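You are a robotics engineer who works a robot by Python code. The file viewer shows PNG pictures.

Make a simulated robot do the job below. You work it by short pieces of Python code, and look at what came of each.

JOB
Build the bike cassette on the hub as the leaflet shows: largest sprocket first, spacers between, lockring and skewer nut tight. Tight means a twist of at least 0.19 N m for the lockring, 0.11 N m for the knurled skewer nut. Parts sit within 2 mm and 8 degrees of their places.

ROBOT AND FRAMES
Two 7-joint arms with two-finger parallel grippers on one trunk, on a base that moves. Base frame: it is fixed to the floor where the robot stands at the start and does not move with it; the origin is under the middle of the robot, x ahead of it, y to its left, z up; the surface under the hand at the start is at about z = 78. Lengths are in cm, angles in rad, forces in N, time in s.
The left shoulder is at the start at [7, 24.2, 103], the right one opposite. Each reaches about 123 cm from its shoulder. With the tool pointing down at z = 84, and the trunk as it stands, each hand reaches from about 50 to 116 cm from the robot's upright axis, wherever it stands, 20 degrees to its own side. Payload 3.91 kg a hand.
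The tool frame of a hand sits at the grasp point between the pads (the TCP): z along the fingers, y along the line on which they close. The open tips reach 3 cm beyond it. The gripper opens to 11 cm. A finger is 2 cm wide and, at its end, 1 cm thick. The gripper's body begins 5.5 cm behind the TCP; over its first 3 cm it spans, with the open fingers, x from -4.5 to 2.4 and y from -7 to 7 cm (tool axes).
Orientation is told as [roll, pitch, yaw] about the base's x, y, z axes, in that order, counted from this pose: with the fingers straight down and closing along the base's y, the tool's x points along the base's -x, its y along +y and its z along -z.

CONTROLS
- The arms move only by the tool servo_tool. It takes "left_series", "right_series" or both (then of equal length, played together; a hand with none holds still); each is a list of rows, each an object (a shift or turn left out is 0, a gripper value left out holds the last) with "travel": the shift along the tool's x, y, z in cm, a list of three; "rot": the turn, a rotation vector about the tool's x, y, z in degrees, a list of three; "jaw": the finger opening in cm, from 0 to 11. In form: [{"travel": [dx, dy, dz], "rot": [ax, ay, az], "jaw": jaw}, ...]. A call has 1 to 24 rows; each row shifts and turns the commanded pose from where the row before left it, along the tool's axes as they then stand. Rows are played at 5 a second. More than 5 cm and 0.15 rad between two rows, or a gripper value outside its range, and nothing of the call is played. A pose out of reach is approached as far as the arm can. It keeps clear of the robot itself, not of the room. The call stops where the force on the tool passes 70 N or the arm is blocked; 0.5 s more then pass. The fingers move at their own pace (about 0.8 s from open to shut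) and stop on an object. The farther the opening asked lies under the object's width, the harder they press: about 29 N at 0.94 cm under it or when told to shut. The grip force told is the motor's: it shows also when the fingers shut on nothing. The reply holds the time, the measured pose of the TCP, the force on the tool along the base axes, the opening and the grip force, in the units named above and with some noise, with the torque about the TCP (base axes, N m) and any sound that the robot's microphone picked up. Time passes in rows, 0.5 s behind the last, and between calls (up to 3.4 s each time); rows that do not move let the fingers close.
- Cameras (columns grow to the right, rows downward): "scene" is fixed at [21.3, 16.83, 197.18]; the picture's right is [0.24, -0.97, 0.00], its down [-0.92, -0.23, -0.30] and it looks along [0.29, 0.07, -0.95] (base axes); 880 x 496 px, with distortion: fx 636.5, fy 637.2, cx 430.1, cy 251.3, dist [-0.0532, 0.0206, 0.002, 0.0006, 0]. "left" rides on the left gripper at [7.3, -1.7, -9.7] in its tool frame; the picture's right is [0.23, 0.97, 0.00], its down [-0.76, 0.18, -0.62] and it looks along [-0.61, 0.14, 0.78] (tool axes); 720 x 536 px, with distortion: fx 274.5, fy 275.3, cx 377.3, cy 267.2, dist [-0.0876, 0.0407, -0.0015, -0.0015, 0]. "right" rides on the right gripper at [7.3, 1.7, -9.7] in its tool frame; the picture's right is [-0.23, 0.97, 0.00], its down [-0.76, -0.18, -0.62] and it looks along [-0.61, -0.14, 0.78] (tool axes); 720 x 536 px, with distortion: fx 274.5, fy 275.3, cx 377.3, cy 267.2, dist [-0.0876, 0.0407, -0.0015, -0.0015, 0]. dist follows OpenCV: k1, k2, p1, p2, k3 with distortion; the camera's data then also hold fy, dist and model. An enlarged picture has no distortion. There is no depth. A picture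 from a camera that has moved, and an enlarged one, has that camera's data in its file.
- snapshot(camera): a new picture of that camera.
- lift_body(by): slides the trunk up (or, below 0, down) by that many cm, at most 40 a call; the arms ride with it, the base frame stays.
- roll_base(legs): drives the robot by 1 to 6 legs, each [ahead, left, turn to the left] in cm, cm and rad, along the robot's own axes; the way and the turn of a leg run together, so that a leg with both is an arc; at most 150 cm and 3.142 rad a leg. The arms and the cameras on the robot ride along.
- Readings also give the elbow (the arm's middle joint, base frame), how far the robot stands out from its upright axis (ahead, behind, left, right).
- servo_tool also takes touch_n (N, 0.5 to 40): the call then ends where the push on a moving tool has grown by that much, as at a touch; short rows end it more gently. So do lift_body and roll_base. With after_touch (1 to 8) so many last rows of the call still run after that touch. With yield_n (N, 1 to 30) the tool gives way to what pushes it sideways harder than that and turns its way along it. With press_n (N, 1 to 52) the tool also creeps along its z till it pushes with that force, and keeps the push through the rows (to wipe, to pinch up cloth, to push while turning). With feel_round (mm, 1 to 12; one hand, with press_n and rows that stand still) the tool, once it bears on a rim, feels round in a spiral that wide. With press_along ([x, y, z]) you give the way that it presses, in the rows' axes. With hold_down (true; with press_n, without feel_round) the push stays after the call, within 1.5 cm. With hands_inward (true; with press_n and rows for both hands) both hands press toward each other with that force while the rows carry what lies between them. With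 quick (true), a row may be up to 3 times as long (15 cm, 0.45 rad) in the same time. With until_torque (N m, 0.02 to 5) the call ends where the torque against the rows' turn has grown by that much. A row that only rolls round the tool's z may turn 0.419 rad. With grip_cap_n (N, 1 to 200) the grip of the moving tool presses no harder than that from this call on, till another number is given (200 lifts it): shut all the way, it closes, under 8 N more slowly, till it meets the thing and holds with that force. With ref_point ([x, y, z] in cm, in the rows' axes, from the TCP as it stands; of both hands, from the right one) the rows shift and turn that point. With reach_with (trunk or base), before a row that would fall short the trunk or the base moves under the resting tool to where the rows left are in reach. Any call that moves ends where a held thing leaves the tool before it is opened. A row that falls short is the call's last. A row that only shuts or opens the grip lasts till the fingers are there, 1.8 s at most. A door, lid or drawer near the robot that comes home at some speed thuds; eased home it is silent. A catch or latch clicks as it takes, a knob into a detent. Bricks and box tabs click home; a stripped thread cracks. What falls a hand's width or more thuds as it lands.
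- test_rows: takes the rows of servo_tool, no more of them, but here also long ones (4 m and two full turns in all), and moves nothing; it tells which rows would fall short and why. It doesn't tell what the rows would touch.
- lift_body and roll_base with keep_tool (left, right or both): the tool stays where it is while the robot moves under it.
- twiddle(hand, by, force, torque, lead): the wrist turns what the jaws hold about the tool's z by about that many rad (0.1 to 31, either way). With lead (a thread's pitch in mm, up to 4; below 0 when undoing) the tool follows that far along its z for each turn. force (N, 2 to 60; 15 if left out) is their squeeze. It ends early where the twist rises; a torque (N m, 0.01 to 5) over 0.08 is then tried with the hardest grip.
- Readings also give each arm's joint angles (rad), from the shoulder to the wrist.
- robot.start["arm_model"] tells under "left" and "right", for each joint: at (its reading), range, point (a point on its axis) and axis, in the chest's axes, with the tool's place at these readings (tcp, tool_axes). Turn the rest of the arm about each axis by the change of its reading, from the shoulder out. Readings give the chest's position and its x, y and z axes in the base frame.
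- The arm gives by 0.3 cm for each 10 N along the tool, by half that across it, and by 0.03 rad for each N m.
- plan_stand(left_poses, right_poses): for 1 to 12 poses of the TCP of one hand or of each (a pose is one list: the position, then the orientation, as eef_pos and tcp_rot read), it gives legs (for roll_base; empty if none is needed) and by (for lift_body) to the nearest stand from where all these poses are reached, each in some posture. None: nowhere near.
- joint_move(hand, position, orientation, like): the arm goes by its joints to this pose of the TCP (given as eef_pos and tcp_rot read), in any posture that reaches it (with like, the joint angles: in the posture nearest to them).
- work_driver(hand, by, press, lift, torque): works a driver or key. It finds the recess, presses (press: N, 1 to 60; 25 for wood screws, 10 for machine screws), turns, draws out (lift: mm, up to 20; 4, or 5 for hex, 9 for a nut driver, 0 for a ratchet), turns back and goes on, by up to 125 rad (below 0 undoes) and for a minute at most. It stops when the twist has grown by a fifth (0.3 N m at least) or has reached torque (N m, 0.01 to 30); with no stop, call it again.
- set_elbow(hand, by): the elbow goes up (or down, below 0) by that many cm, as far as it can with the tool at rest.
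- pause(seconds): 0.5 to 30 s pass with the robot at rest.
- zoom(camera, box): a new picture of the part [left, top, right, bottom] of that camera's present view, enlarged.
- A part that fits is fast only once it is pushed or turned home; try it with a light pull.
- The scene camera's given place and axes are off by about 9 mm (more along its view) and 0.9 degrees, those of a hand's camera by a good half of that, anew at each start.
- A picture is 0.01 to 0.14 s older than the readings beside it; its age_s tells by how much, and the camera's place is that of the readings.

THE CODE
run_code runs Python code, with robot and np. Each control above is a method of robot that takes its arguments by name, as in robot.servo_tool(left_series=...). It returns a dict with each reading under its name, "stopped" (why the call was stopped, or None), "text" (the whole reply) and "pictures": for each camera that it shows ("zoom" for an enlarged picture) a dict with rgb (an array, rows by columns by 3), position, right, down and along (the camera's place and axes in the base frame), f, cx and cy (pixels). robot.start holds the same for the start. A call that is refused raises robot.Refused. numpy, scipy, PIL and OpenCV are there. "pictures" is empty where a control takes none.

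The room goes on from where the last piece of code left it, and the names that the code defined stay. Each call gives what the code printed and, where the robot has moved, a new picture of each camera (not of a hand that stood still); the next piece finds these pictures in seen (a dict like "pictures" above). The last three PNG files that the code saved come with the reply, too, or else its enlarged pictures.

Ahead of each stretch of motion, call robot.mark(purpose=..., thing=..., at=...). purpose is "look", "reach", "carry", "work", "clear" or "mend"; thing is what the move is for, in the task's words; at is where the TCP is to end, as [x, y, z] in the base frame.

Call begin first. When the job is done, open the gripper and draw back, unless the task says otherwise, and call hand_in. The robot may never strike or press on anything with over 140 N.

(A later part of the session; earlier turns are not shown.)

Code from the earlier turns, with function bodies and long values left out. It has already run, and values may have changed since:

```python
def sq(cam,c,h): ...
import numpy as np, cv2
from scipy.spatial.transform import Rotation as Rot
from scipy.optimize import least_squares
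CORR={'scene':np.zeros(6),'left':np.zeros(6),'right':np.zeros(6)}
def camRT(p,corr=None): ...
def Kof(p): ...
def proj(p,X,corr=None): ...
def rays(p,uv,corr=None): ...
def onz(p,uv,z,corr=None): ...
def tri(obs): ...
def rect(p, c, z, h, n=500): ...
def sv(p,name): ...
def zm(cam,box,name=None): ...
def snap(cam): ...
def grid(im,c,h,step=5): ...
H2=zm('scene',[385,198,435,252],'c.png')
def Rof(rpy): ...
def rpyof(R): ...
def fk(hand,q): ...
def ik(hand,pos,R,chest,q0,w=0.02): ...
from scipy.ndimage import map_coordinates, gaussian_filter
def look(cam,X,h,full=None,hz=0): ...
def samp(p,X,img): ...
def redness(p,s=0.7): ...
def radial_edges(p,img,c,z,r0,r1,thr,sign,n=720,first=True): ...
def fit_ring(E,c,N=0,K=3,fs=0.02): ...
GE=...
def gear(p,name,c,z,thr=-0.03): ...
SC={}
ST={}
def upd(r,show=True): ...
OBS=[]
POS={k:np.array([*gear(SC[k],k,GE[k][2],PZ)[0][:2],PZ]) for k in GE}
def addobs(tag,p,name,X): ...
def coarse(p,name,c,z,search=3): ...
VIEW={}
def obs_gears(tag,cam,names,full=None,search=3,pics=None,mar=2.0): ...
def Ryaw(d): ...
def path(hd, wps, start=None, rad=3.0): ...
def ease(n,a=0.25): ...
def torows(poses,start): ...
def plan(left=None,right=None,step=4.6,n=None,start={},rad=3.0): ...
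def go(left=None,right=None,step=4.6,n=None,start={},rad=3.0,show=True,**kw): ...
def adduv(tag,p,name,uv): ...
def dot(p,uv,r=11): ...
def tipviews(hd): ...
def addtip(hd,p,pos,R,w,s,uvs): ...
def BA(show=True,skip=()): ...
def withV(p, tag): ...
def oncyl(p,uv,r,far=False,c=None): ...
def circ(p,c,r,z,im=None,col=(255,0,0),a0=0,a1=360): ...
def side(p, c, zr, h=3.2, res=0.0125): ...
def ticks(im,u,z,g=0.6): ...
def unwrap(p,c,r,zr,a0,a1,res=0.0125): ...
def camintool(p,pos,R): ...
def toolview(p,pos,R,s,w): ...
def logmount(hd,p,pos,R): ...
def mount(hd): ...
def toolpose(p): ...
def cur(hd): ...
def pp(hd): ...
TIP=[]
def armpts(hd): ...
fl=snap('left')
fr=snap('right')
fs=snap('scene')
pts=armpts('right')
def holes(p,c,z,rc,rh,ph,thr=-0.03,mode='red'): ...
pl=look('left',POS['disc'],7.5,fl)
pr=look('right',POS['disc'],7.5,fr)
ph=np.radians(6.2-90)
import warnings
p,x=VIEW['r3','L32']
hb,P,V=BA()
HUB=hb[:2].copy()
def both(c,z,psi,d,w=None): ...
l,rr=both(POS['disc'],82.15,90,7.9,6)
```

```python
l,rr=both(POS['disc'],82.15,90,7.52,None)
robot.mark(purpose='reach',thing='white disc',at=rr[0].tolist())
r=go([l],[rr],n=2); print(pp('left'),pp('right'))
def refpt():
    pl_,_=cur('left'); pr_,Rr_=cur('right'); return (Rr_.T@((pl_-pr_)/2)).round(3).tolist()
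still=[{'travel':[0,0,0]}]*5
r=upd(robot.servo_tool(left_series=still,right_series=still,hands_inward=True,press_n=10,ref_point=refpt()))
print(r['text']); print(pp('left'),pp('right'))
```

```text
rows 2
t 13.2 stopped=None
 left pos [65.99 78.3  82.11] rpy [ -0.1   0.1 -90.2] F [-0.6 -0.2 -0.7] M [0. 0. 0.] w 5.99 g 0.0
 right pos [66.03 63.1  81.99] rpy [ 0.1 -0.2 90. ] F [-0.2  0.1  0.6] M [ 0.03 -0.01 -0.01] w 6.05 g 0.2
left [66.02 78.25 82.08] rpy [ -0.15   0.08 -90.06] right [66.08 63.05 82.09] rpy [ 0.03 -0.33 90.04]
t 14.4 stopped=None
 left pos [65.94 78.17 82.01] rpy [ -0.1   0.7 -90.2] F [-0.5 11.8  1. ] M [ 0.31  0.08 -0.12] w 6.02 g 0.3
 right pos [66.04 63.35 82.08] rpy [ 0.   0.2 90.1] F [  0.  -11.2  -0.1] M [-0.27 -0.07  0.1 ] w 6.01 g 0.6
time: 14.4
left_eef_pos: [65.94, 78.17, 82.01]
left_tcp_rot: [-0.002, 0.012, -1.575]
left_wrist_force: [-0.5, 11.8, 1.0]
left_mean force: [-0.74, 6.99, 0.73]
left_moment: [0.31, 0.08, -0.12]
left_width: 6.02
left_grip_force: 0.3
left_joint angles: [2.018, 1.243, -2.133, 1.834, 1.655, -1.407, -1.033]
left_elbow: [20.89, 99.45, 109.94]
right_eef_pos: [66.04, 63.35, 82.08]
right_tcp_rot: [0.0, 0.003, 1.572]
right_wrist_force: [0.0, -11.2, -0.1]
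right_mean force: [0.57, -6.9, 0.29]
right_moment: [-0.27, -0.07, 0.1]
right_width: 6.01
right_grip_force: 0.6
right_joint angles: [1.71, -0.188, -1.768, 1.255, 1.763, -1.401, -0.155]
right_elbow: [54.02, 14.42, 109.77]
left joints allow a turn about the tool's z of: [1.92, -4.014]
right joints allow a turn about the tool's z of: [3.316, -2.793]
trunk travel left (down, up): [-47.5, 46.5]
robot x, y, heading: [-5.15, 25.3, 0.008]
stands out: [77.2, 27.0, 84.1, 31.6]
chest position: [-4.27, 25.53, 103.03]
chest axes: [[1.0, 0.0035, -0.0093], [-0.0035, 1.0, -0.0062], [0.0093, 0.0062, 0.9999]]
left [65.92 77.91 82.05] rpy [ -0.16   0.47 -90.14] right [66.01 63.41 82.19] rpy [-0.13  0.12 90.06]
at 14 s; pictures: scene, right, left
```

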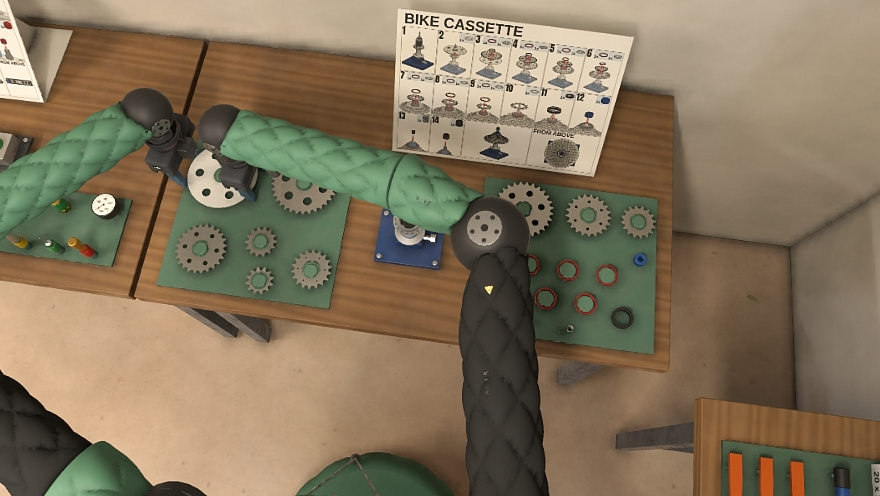

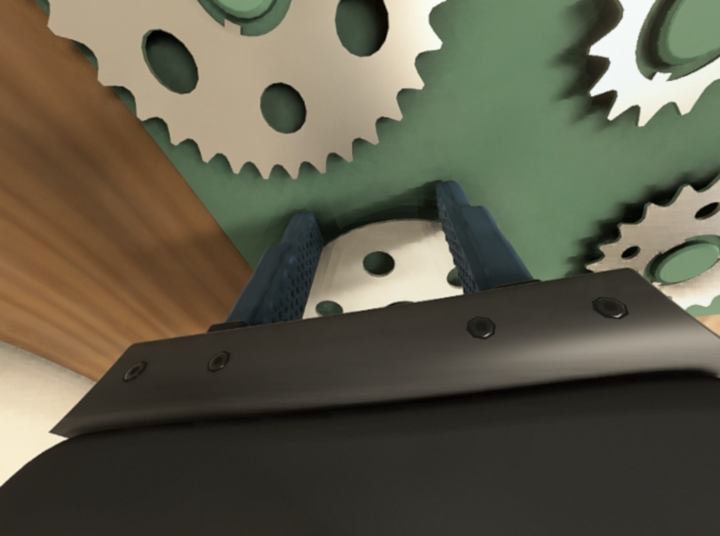

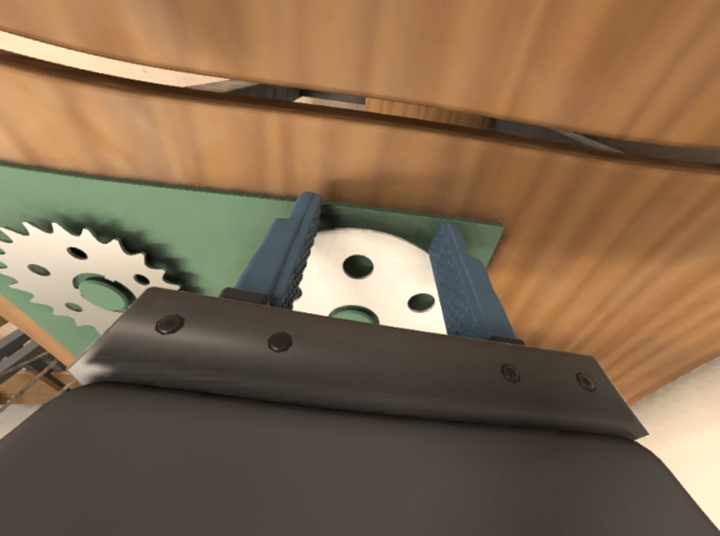

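```python
def mid():
    (a,Ra),(b,Rb)=cur('left'),cur('right'); return (a+b)/2
def carry(wps,dyaw=0,step=3.0,n=None,press=10,rad=3.0,tail=0,extra=None,**kw):
    # wps: way points of the midpoint between the TCPs
    (a,Ra),(b,Rb)=cur('left'),cur('right'); m=(a+b)/2
    W=[(np.array(w,float),Ryaw(0)) for w in wps]
    f,L,_=path('right',W,(m,Ryaw(0)),rad); L2_=max(L,33*abs(np.radians(dyaw)))
    if n is None:
        n=1
        while L2_*np.diff(np.r_[0,ease(n)]).max()>step: n+=1
    u=ease(n); ser={}
    for hd,R in(('left',Ra),('right',Rb)):
        R=Ryaw(np.degrees(rpyof(R)[2])); e=np.array((extra or {}).get(hd,[0,0,0]),float)
        poses=[(f(x*L)[0]+e*x,Rot.from_euler('z',dyaw*x,degrees=True).as_matrix()@R,None) for x in u]
        ser[hd+'_series']=torows(poses,(m,R))+[{'travel':[0,0,0]}]*tail
    assert n+tail<=24,n
    r=robot.servo_tool(**ser,hands_inward=True,press_n=press,ref_point=(Rb.T@((a-b)/2)).round(3).tolist(),**kw)
    print('rows',n); upd(r); print(pp('left'),pp('right'),'mid',mid().round(2)); return r
m=mid()
robot.mark(purpose='carry',thing='white disc',at=[66,63.4,88])
r=carry([m+[0,0,6]],step=1.5)
D1=zm('left',[270,180,490,340],'a.png'); D2=zm('right',[270,170,490,330],'b.png')
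```

```text
rows 5
t 15.8 stopped=None
 left pos [65.77 78.11 87.93] rpy [ -0.1   0.7 -90.1] F [-0.3  9.   0.1] M [ 0.21  0.05 -0.08] w 6.03 g 0.6
 right pos [66.05 63.25 88.09] rpy [-0.1  0.2 90.1] F [-0.5 -8.   0. ] M [-0.22 -0.05  0.1 ] w 6.01 g 0.6
left [65.83 78.06 88.08] rpy [ -0.11   0.62 -90.13] right [66.12 63.34 88.1 ] rpy [-0.09  0.24 90.15] mid [65.97 70.7  88.09]
at 16 s; pictures: scene, right, left, a.png, b.png
```

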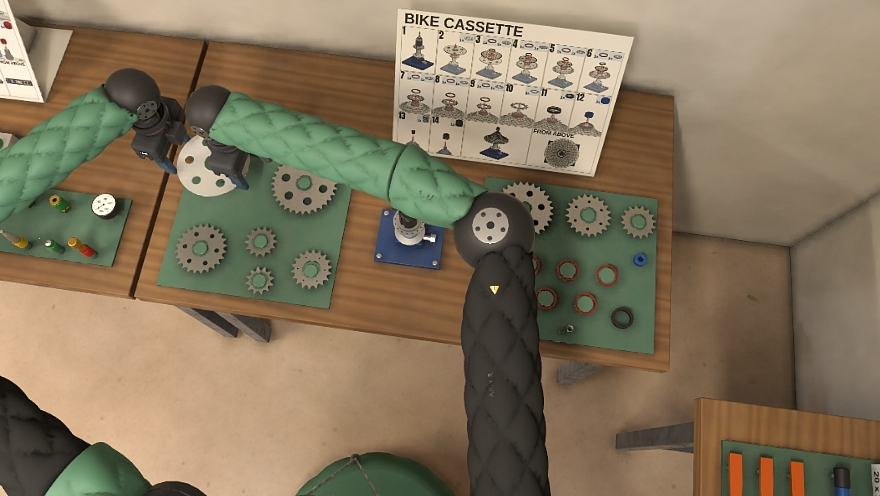

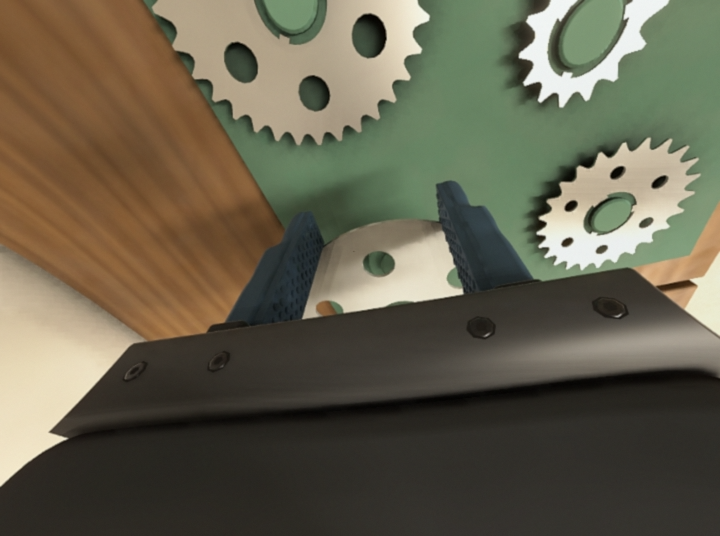

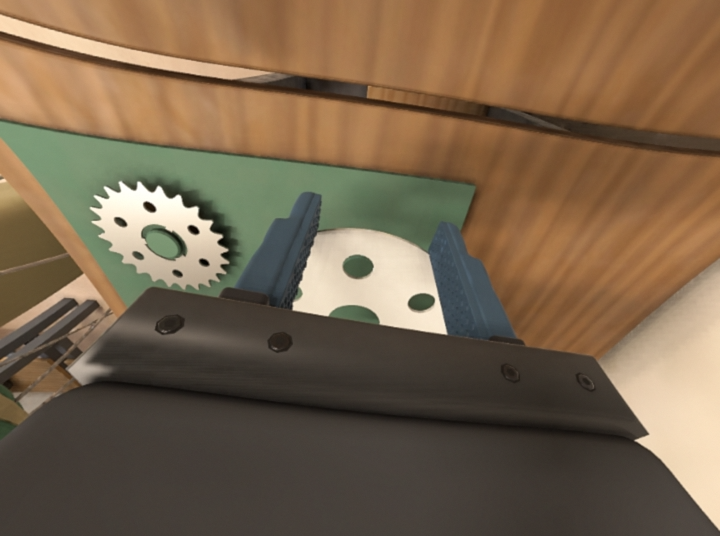

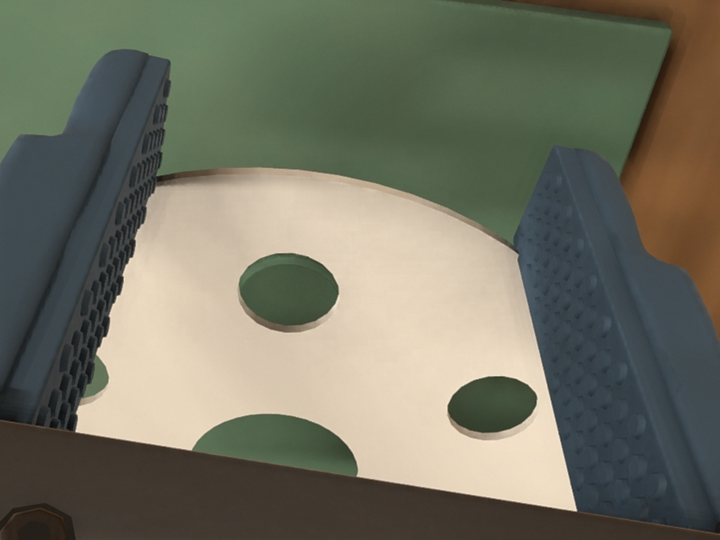

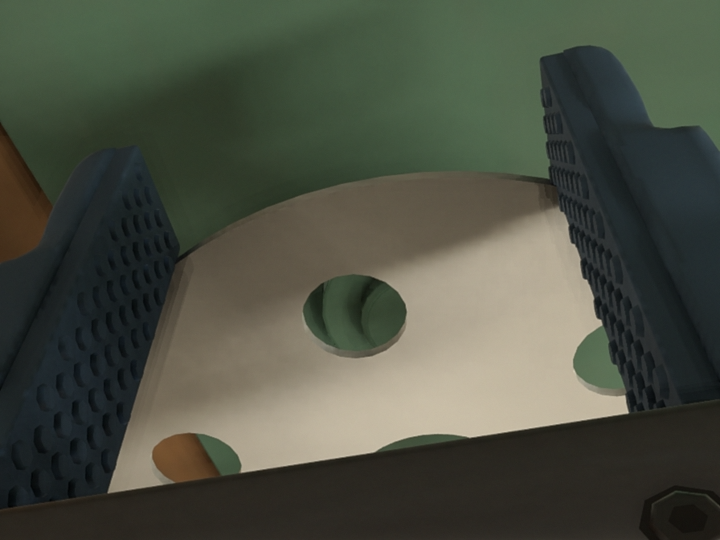

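```python
def inhand(p,c0,z,rc,rh,ph):
    H=holes(p,c0,z,rc,rh,ph); pos,R=toolpose(p); out=[]
    for k,x,e in H:
        a=ph+k*np.pi/3; c=x[:2]-rc*np.array([np.cos(a),np.sin(a)]); out.append(R.T@(np.r_[c,z]-pos)); print(p['cam'],k,x,'centre',c,'tool',out[-1])
    return out
m=mid(); zd=m[2]-2.37
for p in(D1,D2):
    inhand(p,m,zd,4.8,.85,np.radians(6.1-90))
    img=redness(p); E=radial_edges(p,img,m[:2],zd-0.09,6.8,7.6,-0.03,-1); pos,R=toolpose(p)
    T=(np.c_[E,0*E[:,0]+zd-.09]-pos)@R; E=E[(abs(T[:,1])<2.4)&(T[:,0]>-2)]
    s=least_squares(lambda c:np.linalg.norm(E-c,axis=1)-7.2,m[:2],loss='cauchy',f_scale=.02); print(' rim',len(E),s.x,R.T@(np.r_[s.x,zd]-pos))
robot.mark(purpose='carry',thing='white disc',at=[HUB[0],HUB[1]-7.35,101.5])
r=carry([[m[0]-1,m[1]-12,101.5],[HUB[0],HUB[1],101.5]],step=3.2,rad=6)
```

```text
left 2 [69.593 73.735  0.761] centre [65.714 70.907] tool [-7.18  -0.091  2.282]
left 3 [65.216 75.617  0.801] centre [65.726 70.844] tool [-7.243 -0.079  2.281]
 rim 77 [65.768 70.833] [-7.253 -0.037  2.281]
right 0 [66.561 65.858  0.821] centre [66.051 70.63 ] tool [-7.297  0.049  2.35 ]
 rim 78 [66.024 70.645] [-7.311  0.076  2.35 ]
rows 18
t 19.9 stopped=None
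 left pos [ 61.92  34.87 101.45] rpy [ -0.1   0.3 -90.1] F [ 0.5 -0.6  0.8] M [-0.01  0.    0.  ] w 5.99 g 0.1
 right pos [ 61.8   24.9  101.43] rpy [ 0.1 -0.2 90.2] F [0.  0.4 0.2] M [0.01 0.01 0.02] w 6.02 g 0.0
left [ 61.96  34.91 101.56] rpy [ -0.05   0.26 -90.08] right [ 61.93  24.8  101.35] rpy [ 0.04 -0.38 90.03] mid [ 61.95  29.86 101.45]
at 20 s; pictures: scene, right, left
```

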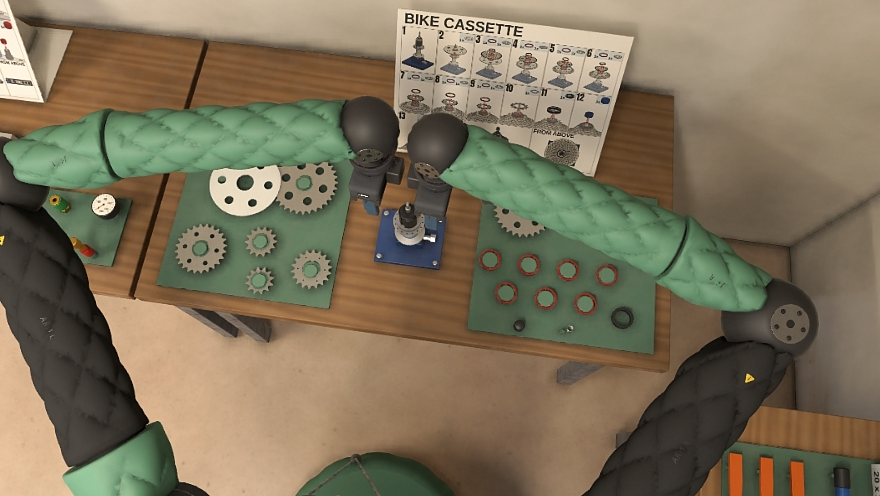

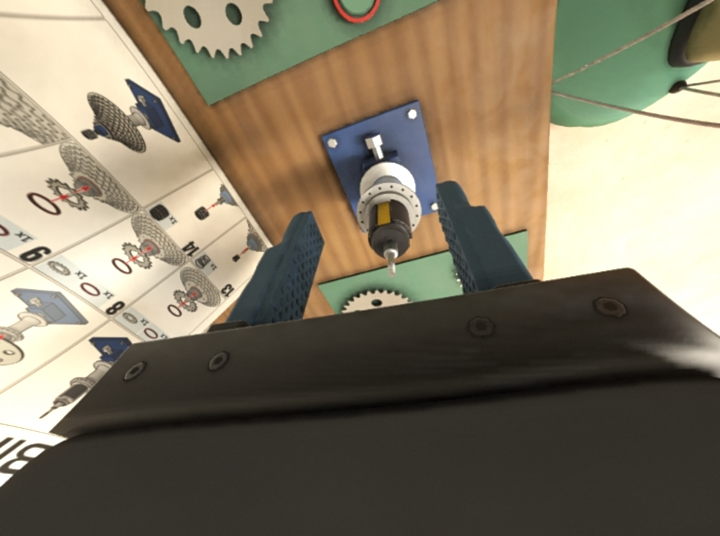

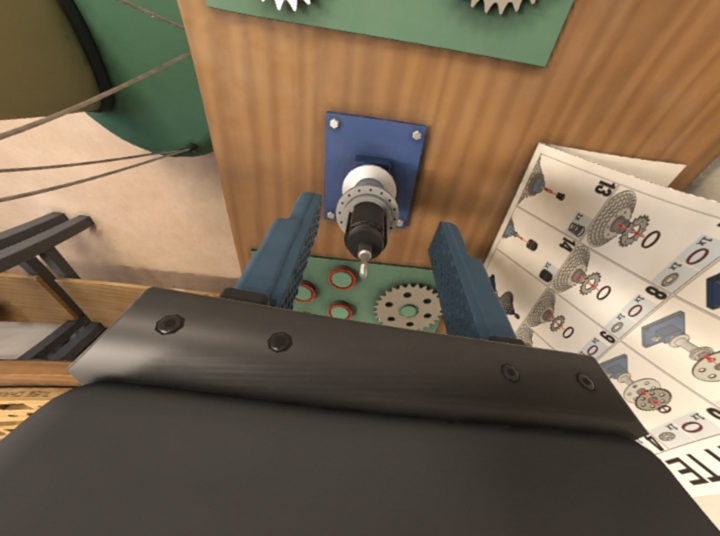

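```python
print(r['text'])
fs=snap('scene'); fl=snap('left'); fr=snap('right')
A2=zm('scene',[195,140,350,230],'a.png')
HL4=zm('left',[315,105,435,285],'b.png'); HR4=zm('right',[315,95,445,280],'c.png')
```

```text
time: 19.9
left_eef_pos: [61.92, 34.87, 101.45]
left_tcp_rot: [-0.001, 0.006, -1.573]
left_wrist_force: [0.5, -0.6, 0.8]
left_moment: [-0.01, 0.0, 0.0]
left_width: 5.99
left_grip_force: 0.1
left_joint angles: [2.012, 0.695, -1.744, 1.981, 1.916, -1.546, -0.325]
left_elbow: [41.71, 81.02, 121.52]
right_eef_pos: [61.8, 24.9, 101.43]
right_tcp_rot: [0.002, -0.003, 1.575]
right_wrist_force: [0.0, 0.4, 0.2]
right_moment: [0.01, 0.01, 0.02]
right_width: 6.02
right_grip_force: 0.0
right_joint angles: [1.822, 0.536, -1.515, 1.916, 1.829, -1.662, -0.169]
right_elbow: [49.15, -23.61, 115.43]
left joints allow a turn about the tool's z of: [2.618, -2.443]
right joints allow a turn about the tool's z of: [2.443, -2.793]
trunk travel left (down, up): [-47.5, 46.5]
robot x, y, heading: [-5.15, 25.3, 0.008]
stands out: [72.7, 27.0, 64.5, 56.2]
chest position: [-4.12, 24.98, 102.98]
chest axes: [[0.9999, 0.0035, -0.01], [-0.0035, 1.0, -0.0005], [0.01, 0.0005, 0.9999]]
at 20 s; pictures: a.png, b.png, c.png
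```

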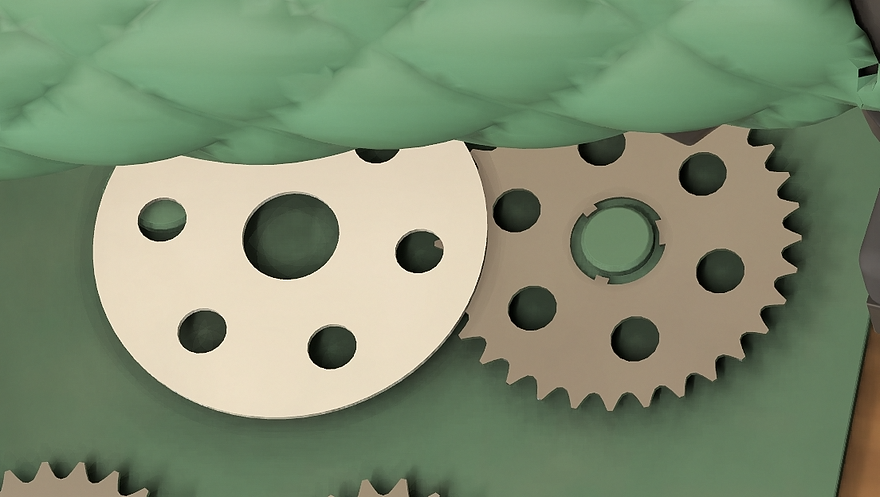

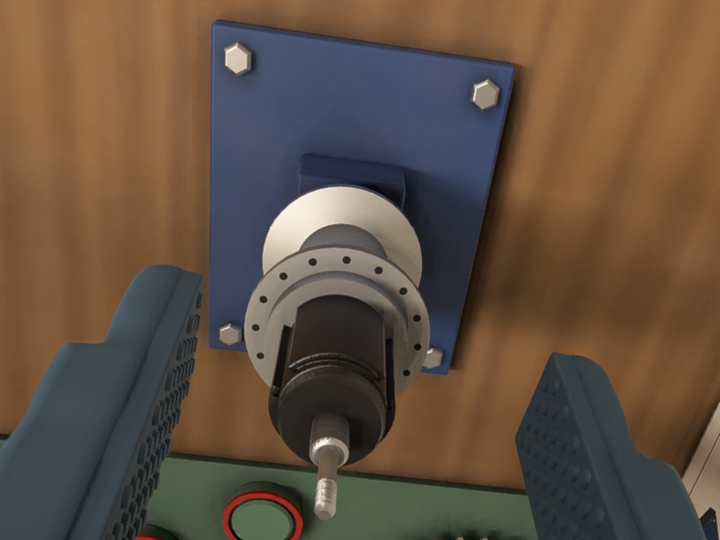

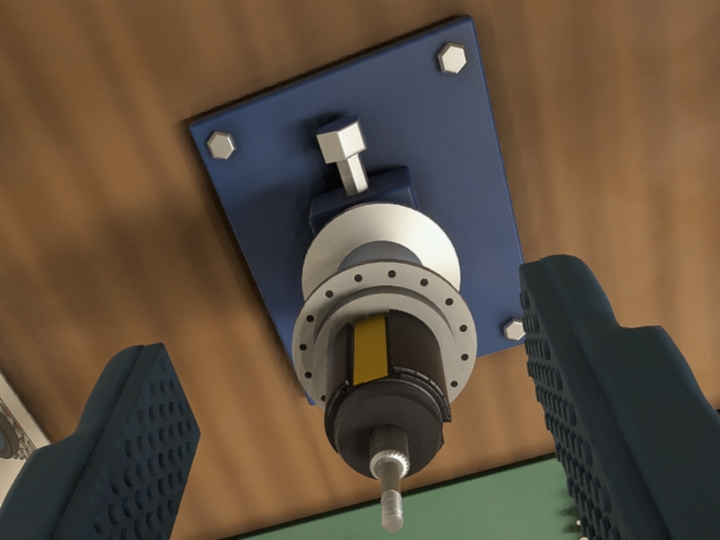

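```python
def fhpts(hb):
    a=hb[4]+np.arange(16)*np.pi/8; return np.c_[hb[0]+hb[3]*np.cos(a),hb[1]+hb[3]*np.sin(a),0*a+hb[2]]
def obs_flange(tag,cam,full,add=True):
    p=look(cam,[hb[0],hb[1],hb[2]],3.2,full); X=fhpts(hb); uv=proj(p,X); g=p['rgb'].astype(float).mean(2); D=[]
    sc=np.linalg.norm(proj(p,X[0]+[.115,0,0])-uv[0]); rr=int(sc*1.9)
    for k,u in enumerate(uv):
        try:
            q=dot(p,u,int(rr*1.25)); q=dot(p,q,rr)
        except Exception: continue
        if not np.isfinite(q).all() or np.linalg.norm(q-u)>rr*1.2: continue
        a=np.linspace(0,6.28,16); ring=map_coordinates(g,[q[1]+rr*.8*np.sin(a),q[0]+rr*.8*np.cos(a)],order=1); c=g[int(round(q[1])),int(round(q[0]))]
        if ring.min()<1.5*c+10 or ring.min()<.6*ring.max(): continue
        D.append(onz(p,q,hb[2])[:2]-X[k,:2])
        if add: adduv(tag,p,'fh%d'%k,q)
    print(tag,len(D),np.mean(D,0),np.std(D,0)); return p
pa=obs_flange('l4','left',fl); pb=obs_flange('r4','right',fr)
for nm,uv in {'bNL':(236.5,58),'bFL':(486,93),'bNR':(229.5,335)}.items(): adduv('l4',HL4,nm,uv)
for nm,uv in {'bFR':(220.5,145),'bNR':(452.5,57)}.items(): adduv('r4',HR4,nm,uv)
TPL=look('left',[hb[0],hb[1],96],1.2,fl,hz=1.5); TPR=look('right',[hb[0],hb[1],96],1.2,fr,hz=1.5)
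for p in(TPL,TPR): print(proj(p,[hb[0],hb[1],97.13]))
sv(np.hstack([TPL['rgb'],TPR['rgb']]),'a.png')
obs_gears('l4','left',['R28'],fl,search=0,mar=1)
c=onz(A2,(291,235),80.0); print(c)
img=redness(A2)
for z in(80.0,):
    E=radial_edges(A2,img,c[:2],z,1.4,2.2,-0.03,1,n=180); x,e,n=fit_ring(E,c); print('bore',x,e,n)
    E=radial_edges(A2,img,x[:2],z,6.8,7.6,-0.03,-1); y,e,n=fit_ring(E,x); print('rim',y,e,n)
print('L32',gear(A2,'L32',POS['L32'],POS['L32'][2]),POS['L32'])
sv(grid(rect(A2,(62,62),80,14,840),(62,62),14),'b.png')
```

```text
l4 9 [0.073 0.011] [0.004 0.003]
r4 7 [ 0.113 -0.082] [0.003 0.004]
[363.835 367.318]
[362.206 367.773]
l4 R28 [73.202  9.607  5.632] ph 3.51 e 0.019 n 579
[65.396 65.471 80.   ]
bore [65.373 65.454  1.714] 0.008713739983892133 180
rim [65.529 65.409  7.41 ] 0.01505838999231024 385
L32 (array([68.171, 53.755,  6.456,  0.061,  0.346,  0.041, -0.005]), 0.013659175533573098, 451) [68.146 53.744 79.745]
at 20 s; pictures: a.png, b.png
```

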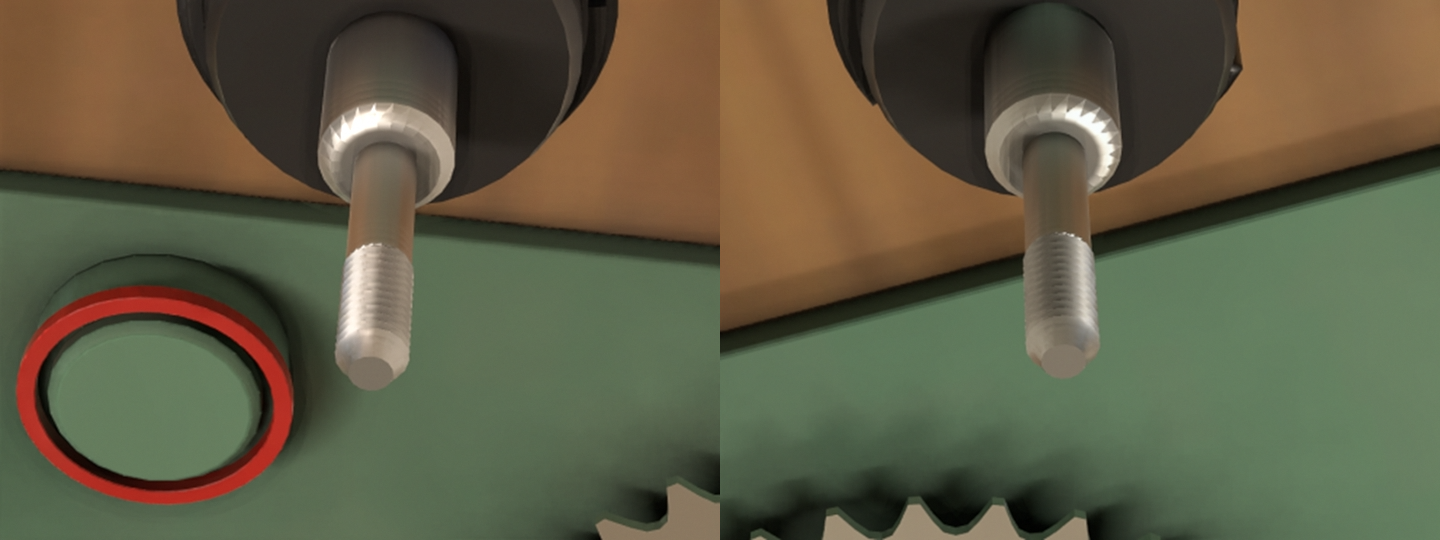

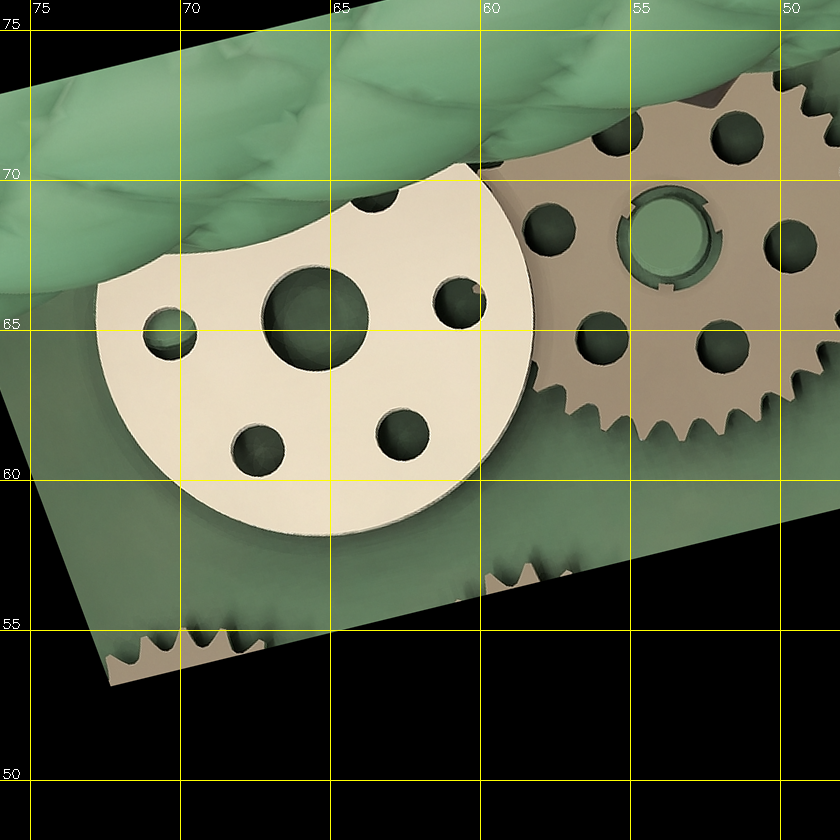

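```python
adduv('l4',TPL,'tip',(372,373.5)); adduv('r4',TPR,'tip',(1063.5-720,361.5)); adduv('sc',H2,'tip',(417,40))
import inspect
OBS=[o for o in OBS if not(o['tag']=='r2' and o['name'] in('fh13',))]
VS=[.06,.0015]
def BA(show=True,skip=()):
    O=[o for o in OBS if o['tag'] not in skip]
    names=sorted({o['name'] for o in O if not o['name'].startswith('fh')}); tags=sorted({o['tag'] for o in O if o['tag']!='sc'})
    cams=['scene','left','right']
    def grp(n): return 'gear' if n in GE else 'bolt' if n[0]=='b' else 'sp' if (n[0]=='s' and n[1].isdigit()) else n
    groups=sorted({grp(n) for n in names})
    x0=[np.concatenate([CORR[c] for c in cams]),np.zeros(6*len(tags)),[62,30,88.7,2.5,np.radians(5.9)]]
    z0=lambda g: 97.1 if g=='tip' else 79.6
    x0.append([z0(g) for g in groups])
    for n in names:
        o=[o for o in O if o['name']==n][0]; x0.append(onz(o['p'],o['uv'],z0(n))[:2])
    x0.append([0.1,0]); x0=np.concatenate(x0)
    def unpack(x):
        C=dict(zip(cams,x[:18].reshape(3,6))); i=18
        V=dict(zip(tags,x[i:i+6*len(tags)].reshape(-1,6))); i+=6*len(tags)
        hb=x[i:i+5]; i+=5
        gz=dict(zip(groups,x[i:i+len(groups)])); i+=len(groups)
        P={n:np.array([x[i+2*k],x[i+2*k+1],gz[grp(n)]]) for k,n in enumerate(names)}
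        for k,q in enumerate(fhpts(hb)): P['fh%d'%k]=q
        return C,V,hb,P
    pre=[]
    for o in O:
        R,t=camRT(o['p'],np.zeros(6)); _,D=rays(o['p'],o['uv'],np.zeros(6)); pre.append((R,t,R.T@D[0]))
    def res(x):
        C,V,hb,P=unpack(x); out=[]
        cc={tg:None for tg in tags+['sc']}
        for o,(R,t,d) in zip(O,pre):
            if cc[o['tag']] is None:
                c=C[o['p']['cam']]+V.get(o['tag'],0); cc[o['tag']]=(c[:3],Rot.from_rotvec(c[3:]).as_matrix())
            ct,cR=cc[o['tag']]
            v=cR.T@(R.T@(P[o['name']]-t)-ct); sg=0.03 if o['name'][0]=='b' else 0.012 if o['name'][:2] in('fh','ti') else 0.02
            out.append((v-d*(v@d))/sg)
        CR={h:Rot.from_rotvec(C[h][3:]).as_matrix() for h in cams}
        for hd,A,b,xx,s,w,d in TIP:
            v=CR[hd].T@(A@[xx,s*(w/2+x[-2]),3+x[-1]]+b-C[hd][:3]); out.append((v-d*(v@d))/0.03)
        pr=[C['scene']/([.6]*3+[.01]*3),C['left']/([.35]*3+[.006]*3),C['right']/([.35]*3+[.006]*3),(x[-2:]-[.1,0])/[.05,.05],(P['tip'][:2]-hb[:2])/.015]
        for tg in tags: pr.append(V[tg]/(([.2]*3+[.003]*3) if tg in('l0','r0') else ([VS[0]]*3+[VS[1]]*3)))
        return np.concatenate(out+pr)
    s=least_squares(res,x0,loss='soft_l1',x_scale='jac'); C,V,hb,P=unpack(s.x)
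    sd=np.sqrt(np.diag(np.linalg.inv(s.jac.T@s.jac)))
    for c in cams: CORR[c]=C[c]
    if show:
        for i,c in enumerate(cams): print(c,C[c][:3],np.degrees(C[c][3:]),'sd',sd[6*i:6*i+3],np.degrees(sd[6*i+3:6*i+6]))
        for tg in tags: print(tg,V[tg][:3],np.degrees(V[tg][3:]))
        i=18+6*len(tags); print('hub',hb,np.degrees(hb[4]),sd[i:i+5],'pad',s.x[-2:])
        print({n:P[n].round(2).tolist() for n in names})
        e=np.linalg.norm(s.fun[:3*len(O)].reshape(-1,3),axis=1); print('worst',[(O[i]['tag'],O[i]['name'],float(round(e[i],1))) for i in np.argsort(-e)[:6]])
        print('tips',np.linalg.norm(s.fun[3*len(O):3*len(O)+3*len(TIP)].reshape(-1,3),axis=1).round(1))
    return hb,P,V
hb,P,V=BA()
for k in GE: POS[k]=P[k].copy()
HUB=hb[:2].copy()
E=radial_edges(A2,redness(A2),[65.4,65.45],80.05,1.4,2.2,-0.03,1,n=180); x,e,n=fit_ring(E,[65.4,65.45]); DC=np.r_[x[:2],80.05]; print('disc',DC)
def footprint(pos,R,w):
    g=np.array([[x,s*(w/2+y),3] for x in np.linspace(-1,1,5) for y in(0,.5,1.1) for s in(1,-1)]); return (g@R.T+pos)[:,:2]
def clear(pos,R,w,names):
    F=footprint(pos,R,w); return {k:round(float(np.linalg.norm(F-POS[k][:2],axis=1).min()-GE[k][1]-.05),2) for k in names}
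for psi in(30,35,40,45,50):
    for w in(4,5):
        d=np.sqrt(7.2**2-w*w/4)+1+.5; l,rr=both(DC,82,psi,d); print(psi,w,clear(rr[0],rr[1],w,['L32','L14','L24']))
```

```text
scene [ 0.609 -0.522 -0.071] [0.766 0.155 0.247] sd [0.17  0.16  0.144] [0.077 0.079 0.059]
left [-0.042  0.059  0.139] [-0.559 -0.016 -0.346] sd [0.024 0.04  0.078] [0.081 0.075 0.068]
right [0.201 0.603 0.832] [ 0.125 -0.584 -0.344] sd [0.032 0.045 0.075] [0.101 0.099 0.074]
l0 [-0.082  0.03  -0.014] [-0.043 -0.018 -0.029]
l1 [-0.009 -0.014  0.024] [ 0.035  0.017 -0.026]
l2 [ 0.036  0.003 -0.021] [0.008 0.031 0.054]
l3 [-0.013 -0.005 -0.006] [ 0.002 -0.014  0.018]
l4 [-0.02  -0.004  0.028] [-0.042 -0.048 -0.032]
r0 [-0.068 -0.098 -0.059] [ 0.041 -0.016 -0.02 ]
r1 [-0.04   0.021  0.067] [-0.04   0.    -0.028]
r2 [-0.004  0.024  0.045] [ 0.013 -0.097  0.011]
r3 [ 0.007  0.016 -0.11 ] [0.02  0.015 0.034]
r4 [0.073 0.033 0.009] [-0.036  0.041 -0.039]
hub [62.026 30.003 88.66   2.544  0.101] 5.798111999716628 [0.038 0.034 0.077 0.004 0.001] pad [ 0.099 -0.001]
{'L12': [46.53, 56.05, 79.75], 'L14': [54.14, 58.33, 79.75], 'L18': [51.1, 46.99, 79.75], 'L24': [49.99, 69.46, 79.75], 'L32': [68.17, 53.73, 79.75], 'R16': [75.96, -13.27, 79.75], 'R21': [74.96, -3.33, 79.75], 'R28': [73.15, 9.55, 79.75], 'bFL': [65.97, 35.98, 79.37], 'bFR': [67.1, 24.99, 79.37], 'bNL': [57.0, 35.04, 79.37], 'bNR': [58.13, 24.06, 79.37], 'disc': [65.94, 70.58, 79.75], 'tip': [62.03, 29.99, 97.17]}
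worst [('sc', 'fh13', 2.5), ('sc', 'bFL', 2.1), ('sc', 'bNL', 1.7), ('r2', 'bNL', 1.7), ('r2', 'bNR', 1.3), ('r4', 'bFR', 1.3)]
tips [0.2 0.5 0.6 0.3 1.3 0.5 0.8 0.6 0.2 1.3 1.2 1. ]
disc [65.368 65.424 80.05 ]
30 4 {'L32': 2.57, 'L14': 0.98, 'L24': 3.15}
30 5 {'L32': 2.05, 'L14': 1.33, 'L24': 2.7}
35 4 {'L32': 1.87, 'L14': 0.94, 'L24': 3.92}
35 5 {'L32': 1.35, 'L14': 1.28, 'L24': 3.44}
40 4 {'L32': 1.17, 'L14': 0.6, 'L24': 4.73}
40 5 {'L32': 0.65, 'L14': 0.83, 'L24': 4.22}
45 4 {'L32': 0.48, 'L14': 0.4, 'L24': 5.48}
45 5 {'L32': -0.03, 'L14': 0.56, 'L24': 4.98}
50 4 {'L32': -0.19, 'L14': 0.22, 'L24': 6.14}
50 5 {'L32': -0.69, 'L14': 0.28, 'L24': 5.63}
at 20 s; pictures: none, as the robot has not moved
```

```python
W=[both((62.5,40),104,80,7.8,5.7),both((65,61),98,45,8.3,5),both(DC,86.5,37,8.3,5)]
Lw=[w[0] for w in W]; Rw=[w[1] for w in W]
t=robot.test_rows(**plan(Lw,Rw))['text']; print(t)
if 'every row' in t:
    robot.mark(purpose='mend',thing='white disc',at=Rw[-1][0].tolist())
    r=go(Lw,Rw); print(Lw[-1][0],Rw[-1][0]); print(pp('left'),pp('right'),ST['right_elbow'])
```

```text
every row is in reach
rows 13
t 23.0 stopped=None
 left pos [72.08 70.54 86.28] rpy [   0.3   -0.2 -143.1] F [ 0.1  0.6 -0.8] M [-0.03 -0.02  0.01] w 5.00 g 0.0
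 right pos [58.59 60.42 86.33] rpy [-0.3  0.3 37.1] F [ 0.7 -0.2 -0.6] M [-0.01  0.02  0.04] w 4.98 g 0.1
[71.996 70.419 86.5  ] [58.739 60.429 86.5  ]
left [72.11 70.4  86.36] rpy [   0.35   -0.32 -143.  ] right [58.7  60.38 86.4 ] rpy [-0.38  0.26 36.94] [54.45, 10.44, 112.7]
at 23 s; pictures: scene, right, left
```

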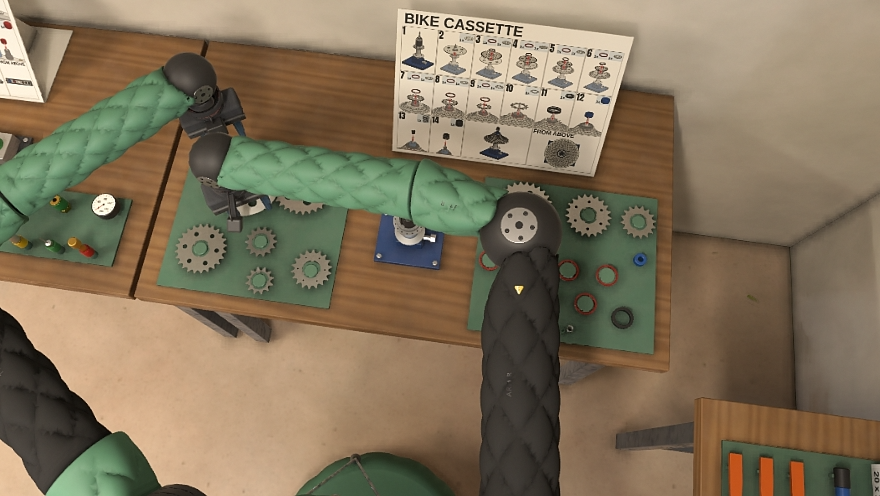

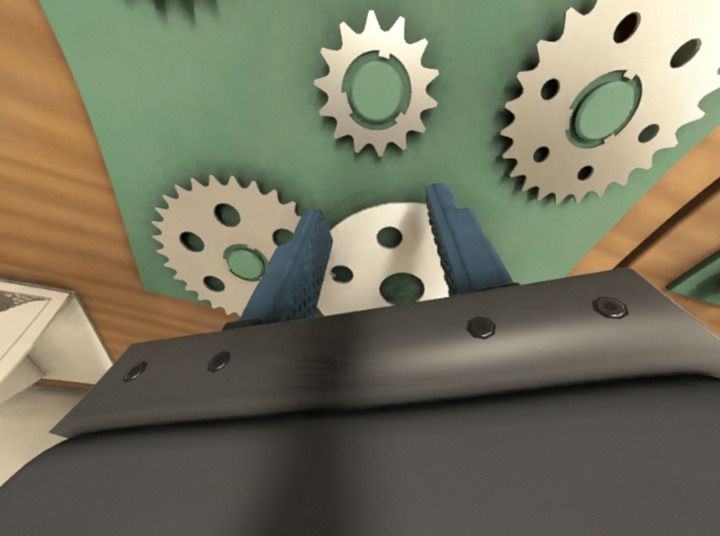

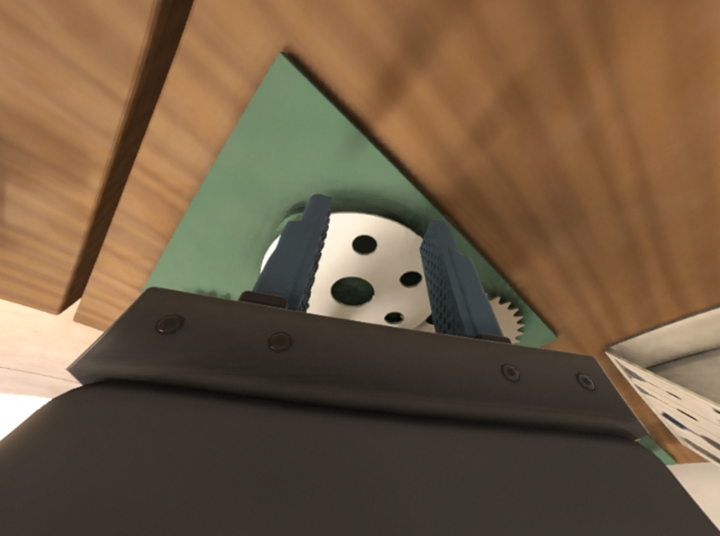

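```python
fl=snap('left'); fr=snap('right')
pl=look('left',DC,7.5,fl); pr=look('right',DC,7.5,fr)
ph=np.radians(6.1-90); HH={}
for t,p in(('sc',A2),('l',pl),('r',pr)):
    for k,x,e in holes(p,DC,80.05,4.8,.85,ph): HH.setdefault(k,[]).append((p,proj(p,[x[0],x[1],80.05]))); print(t,k,x)
    E=radial_edges(p,redness(p),DC[:2],80.05,1.3,2.2,-0.03,1,n=180); x,e,n=fit_ring(E,DC); print(t,'bore',x,e,n); HH.setdefault('c',[]).append((p,proj(p,[x[0],x[1],80.05])))
for k,v in HH.items():
    if len(v)>1: print(k,[o[0]['cam'] for o in v],tri(v))
obs_gears('r5','right',['L14','L24','L32'],fr,search=0,mar=1)
sv(np.hstack([rect(p,DC,80.05,9,700) for p in(pl,pr)]),'a.png')
```

```text
sc 0 [65.897 60.612  0.808]
sc 3 [64.856 70.265  0.832]
sc 4 [60.966 67.338  0.807]
sc 5 [61.505 62.513  0.819]
sc bore [65.368 65.424  1.714] 0.008693035910904645 180
l 1 [69.728 63.551  0.764]
l 2 [69.094 68.255  0.79 ]
l bore [65.298 65.405  1.635] 0.03352322582610556 180
r 0 [65.833 60.595  0.794]
r 5 [61.475 62.472  0.836]
r bore [65.374 65.382  1.713] 0.024656969276947827 180
0 ['scene', 'right'] (array([65.918, 60.625, 79.966]), [0.019, 0.019])
5 ['scene', 'right'] (array([61.496, 62.496, 80.037]), [0.022, 0.022])
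c ['scene', 'left', 'right'] (array([65.342, 65.401, 80.082]), [0.015, 0.033, 0.034])
r5 L14 [54.138 58.294  2.789] ph 2.16 e 0.008 n 720
r5 L24 [49.999 69.426  4.803] ph 5.80 e 0.012 n 561
r5 L32 [68.177 53.685  6.44 ] ph 3.46 e 0.009 n 410
at 23 s; pictures: a.png
```

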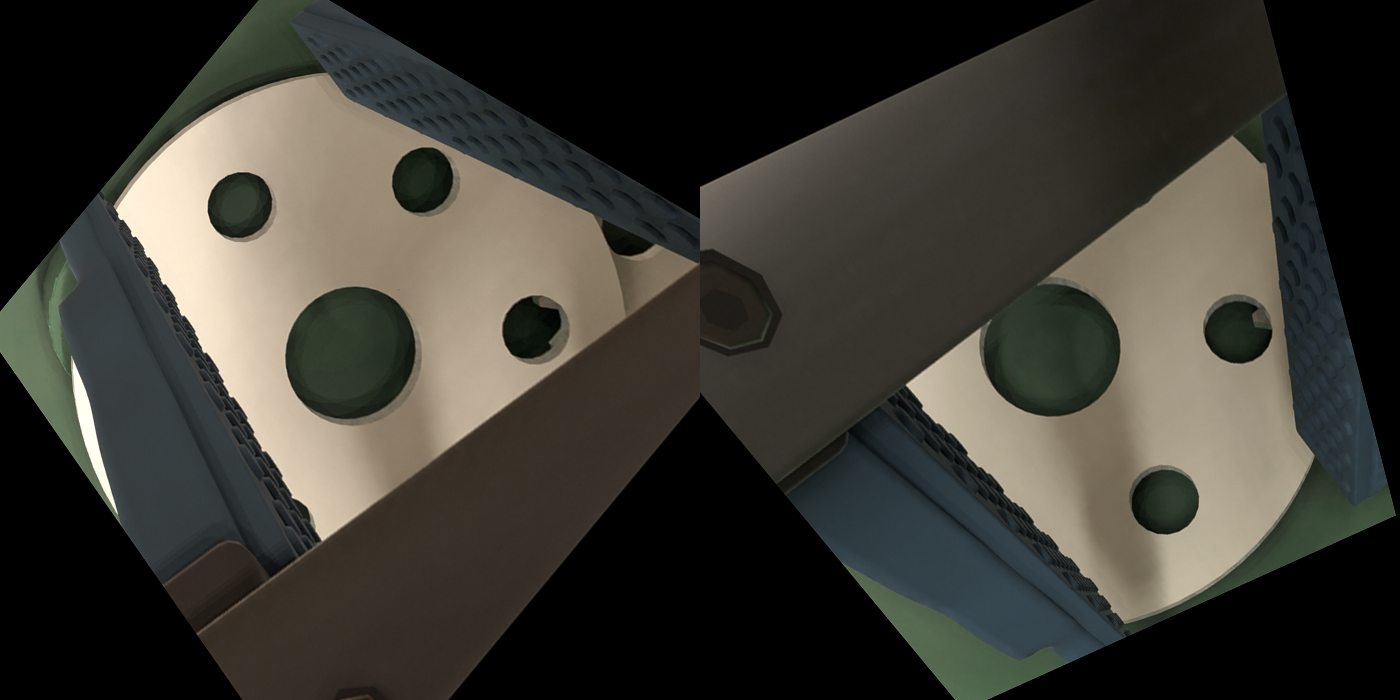

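```python
DC=np.array([65.35,65.41,80.08])
l,rr=both(DC,82.3,37,7.95,5); l[0][2]+=0.2
robot.mark(purpose='mend',thing='white disc',at=rr[0].tolist())
r=go([l],[rr],step=1.6); print(l[0],rr[0]); print(pp('left'),pp('right'),ST['right_elbow'])
def squeeze(press,n=6,corr=None):
    ser={}
    for hd in('left','right'):
        R=cur(hd)[1]; e=np.zeros(3) if corr is None else np.array(corr[hd],float)
        ser[hd+'_series']=[{'travel':(R.T@e).round(3).tolist()}]+[{'travel':[0,0,0]}]*(n-1)
    r=upd(robot.servo_tool(**ser,hands_inward=True,press_n=press,ref_point=refpt())); print(pp('left'),pp('right'),'mid',mid().round(2)); return r
def lateral(tg,psi):
    u=np.array([np.cos(np.radians(psi)),np.sin(np.radians(psi)),0]); out={}
    for hd,t in zip(('left','right'),tg):
        e=t[0]-cur(hd)[0]; e-=u*(e@u); out[hd]=0.6*e
    return out
if not r['stopped'] and max(np.linalg.norm(ST[h+'_wrist_force']) for h in('left','right'))<3:
    r=squeeze(24,7,lateral((l,rr),37))
```

```text
rows 3
t 24.2 stopped=None
 left pos [71.48 70.38 82.48] rpy [  -0.2    0.  -143.1] F [-0.3 -0.1  0.7] M [0.   0.03 0.  ] w 5.00 g 0.1
 right pos [59.01 60.58 82.31] rpy [ 0.2  0.1 37.1] F [-0.7 -0.3  1. ] M [0.01 0.02 0.01] w 4.98 g 0.1
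[71.699 70.194 82.5  ] [59.001 60.626 82.3  ]
left [71.5  70.11 82.46] rpy [  -0.06   -0.14 -143.13] right [59.05 60.62 82.47] rpy [ 0.06  0.08 37.02] [54.74, 10.76, 111.07]
t 25.8 stopped=None
 left pos [71.29 69.97 82.64] rpy [  -0.2    1.3 -143. ] F [18.  15.6  0.7] M [ 0.42 -0.42 -0.06] w 4.99 g 0.1
 right pos [59.17 61.02 82.15] rpy [ 0.2  1.1 37. ] F [-19.1 -15.6  -0.6] M [-0.45  0.4  -0.07] w 5.00 g 0.1
left [71.24 69.99 82.55] rpy [  -0.17    1.09 -142.93] right [59.38 60.95 82.2 ] rpy [ 0.16  1.1  37.01] mid [65.31 65.47 82.37]
at 26 s; pictures: scene, right, left
```

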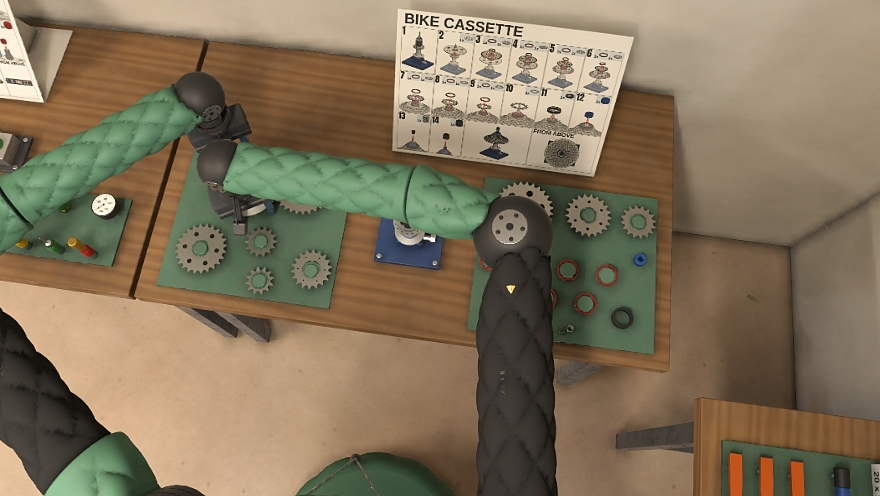

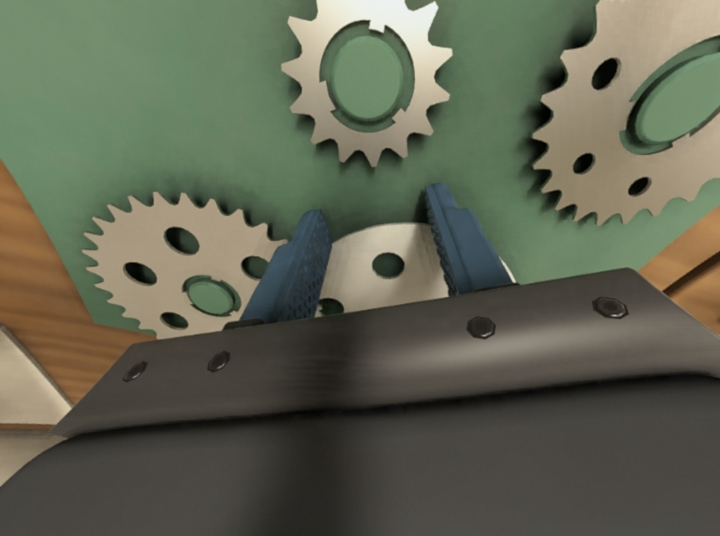

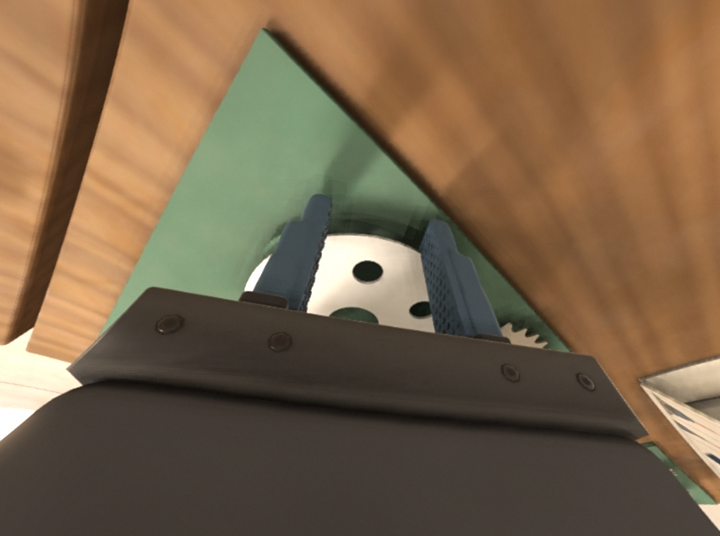

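```python
def ease(n,a=0.3):
    t=(np.arange(n)+.5)/n; s=np.clip(np.minimum(t,1-t)/a,0,1); v=0.08+s*s*(3-2*s); return np.cumsum(v)/v.sum()
m=mid()
robot.mark(purpose='carry',thing='white disc',at=[61.5,46,93])
r=carry([[m[0],m[1],85.5],[64.3,52.5,93]],dyaw=30,step=1.3,press=26,rad=2.5,extra={'left':[0,0,-.1],'right':[0,0,.1]})
```

```text
rows 20
t 30.4 stopped=None
 left pos [67.46 59.3  92.93] rpy [  -0.2    1.4 -112.9] F [ 9.9 21.6  0.3] M [ 0.54 -0.14 -0.02] w 5.04 g 1.4
 right pos [61.66 45.39 92.67] rpy [ 0.3  1.1 66.9] F [-10.4 -20.6   0.3] M [-0.56  0.1   0.18] w 5.04 g 1.3
left [67.31 59.26 93.03] rpy [  -0.09    1.13 -112.82] right [61.71 45.48 92.93] rpy [ 0.2   0.98 66.84] mid [64.51 52.37 92.98]
at 30 s; pictures: scene, right, left
```

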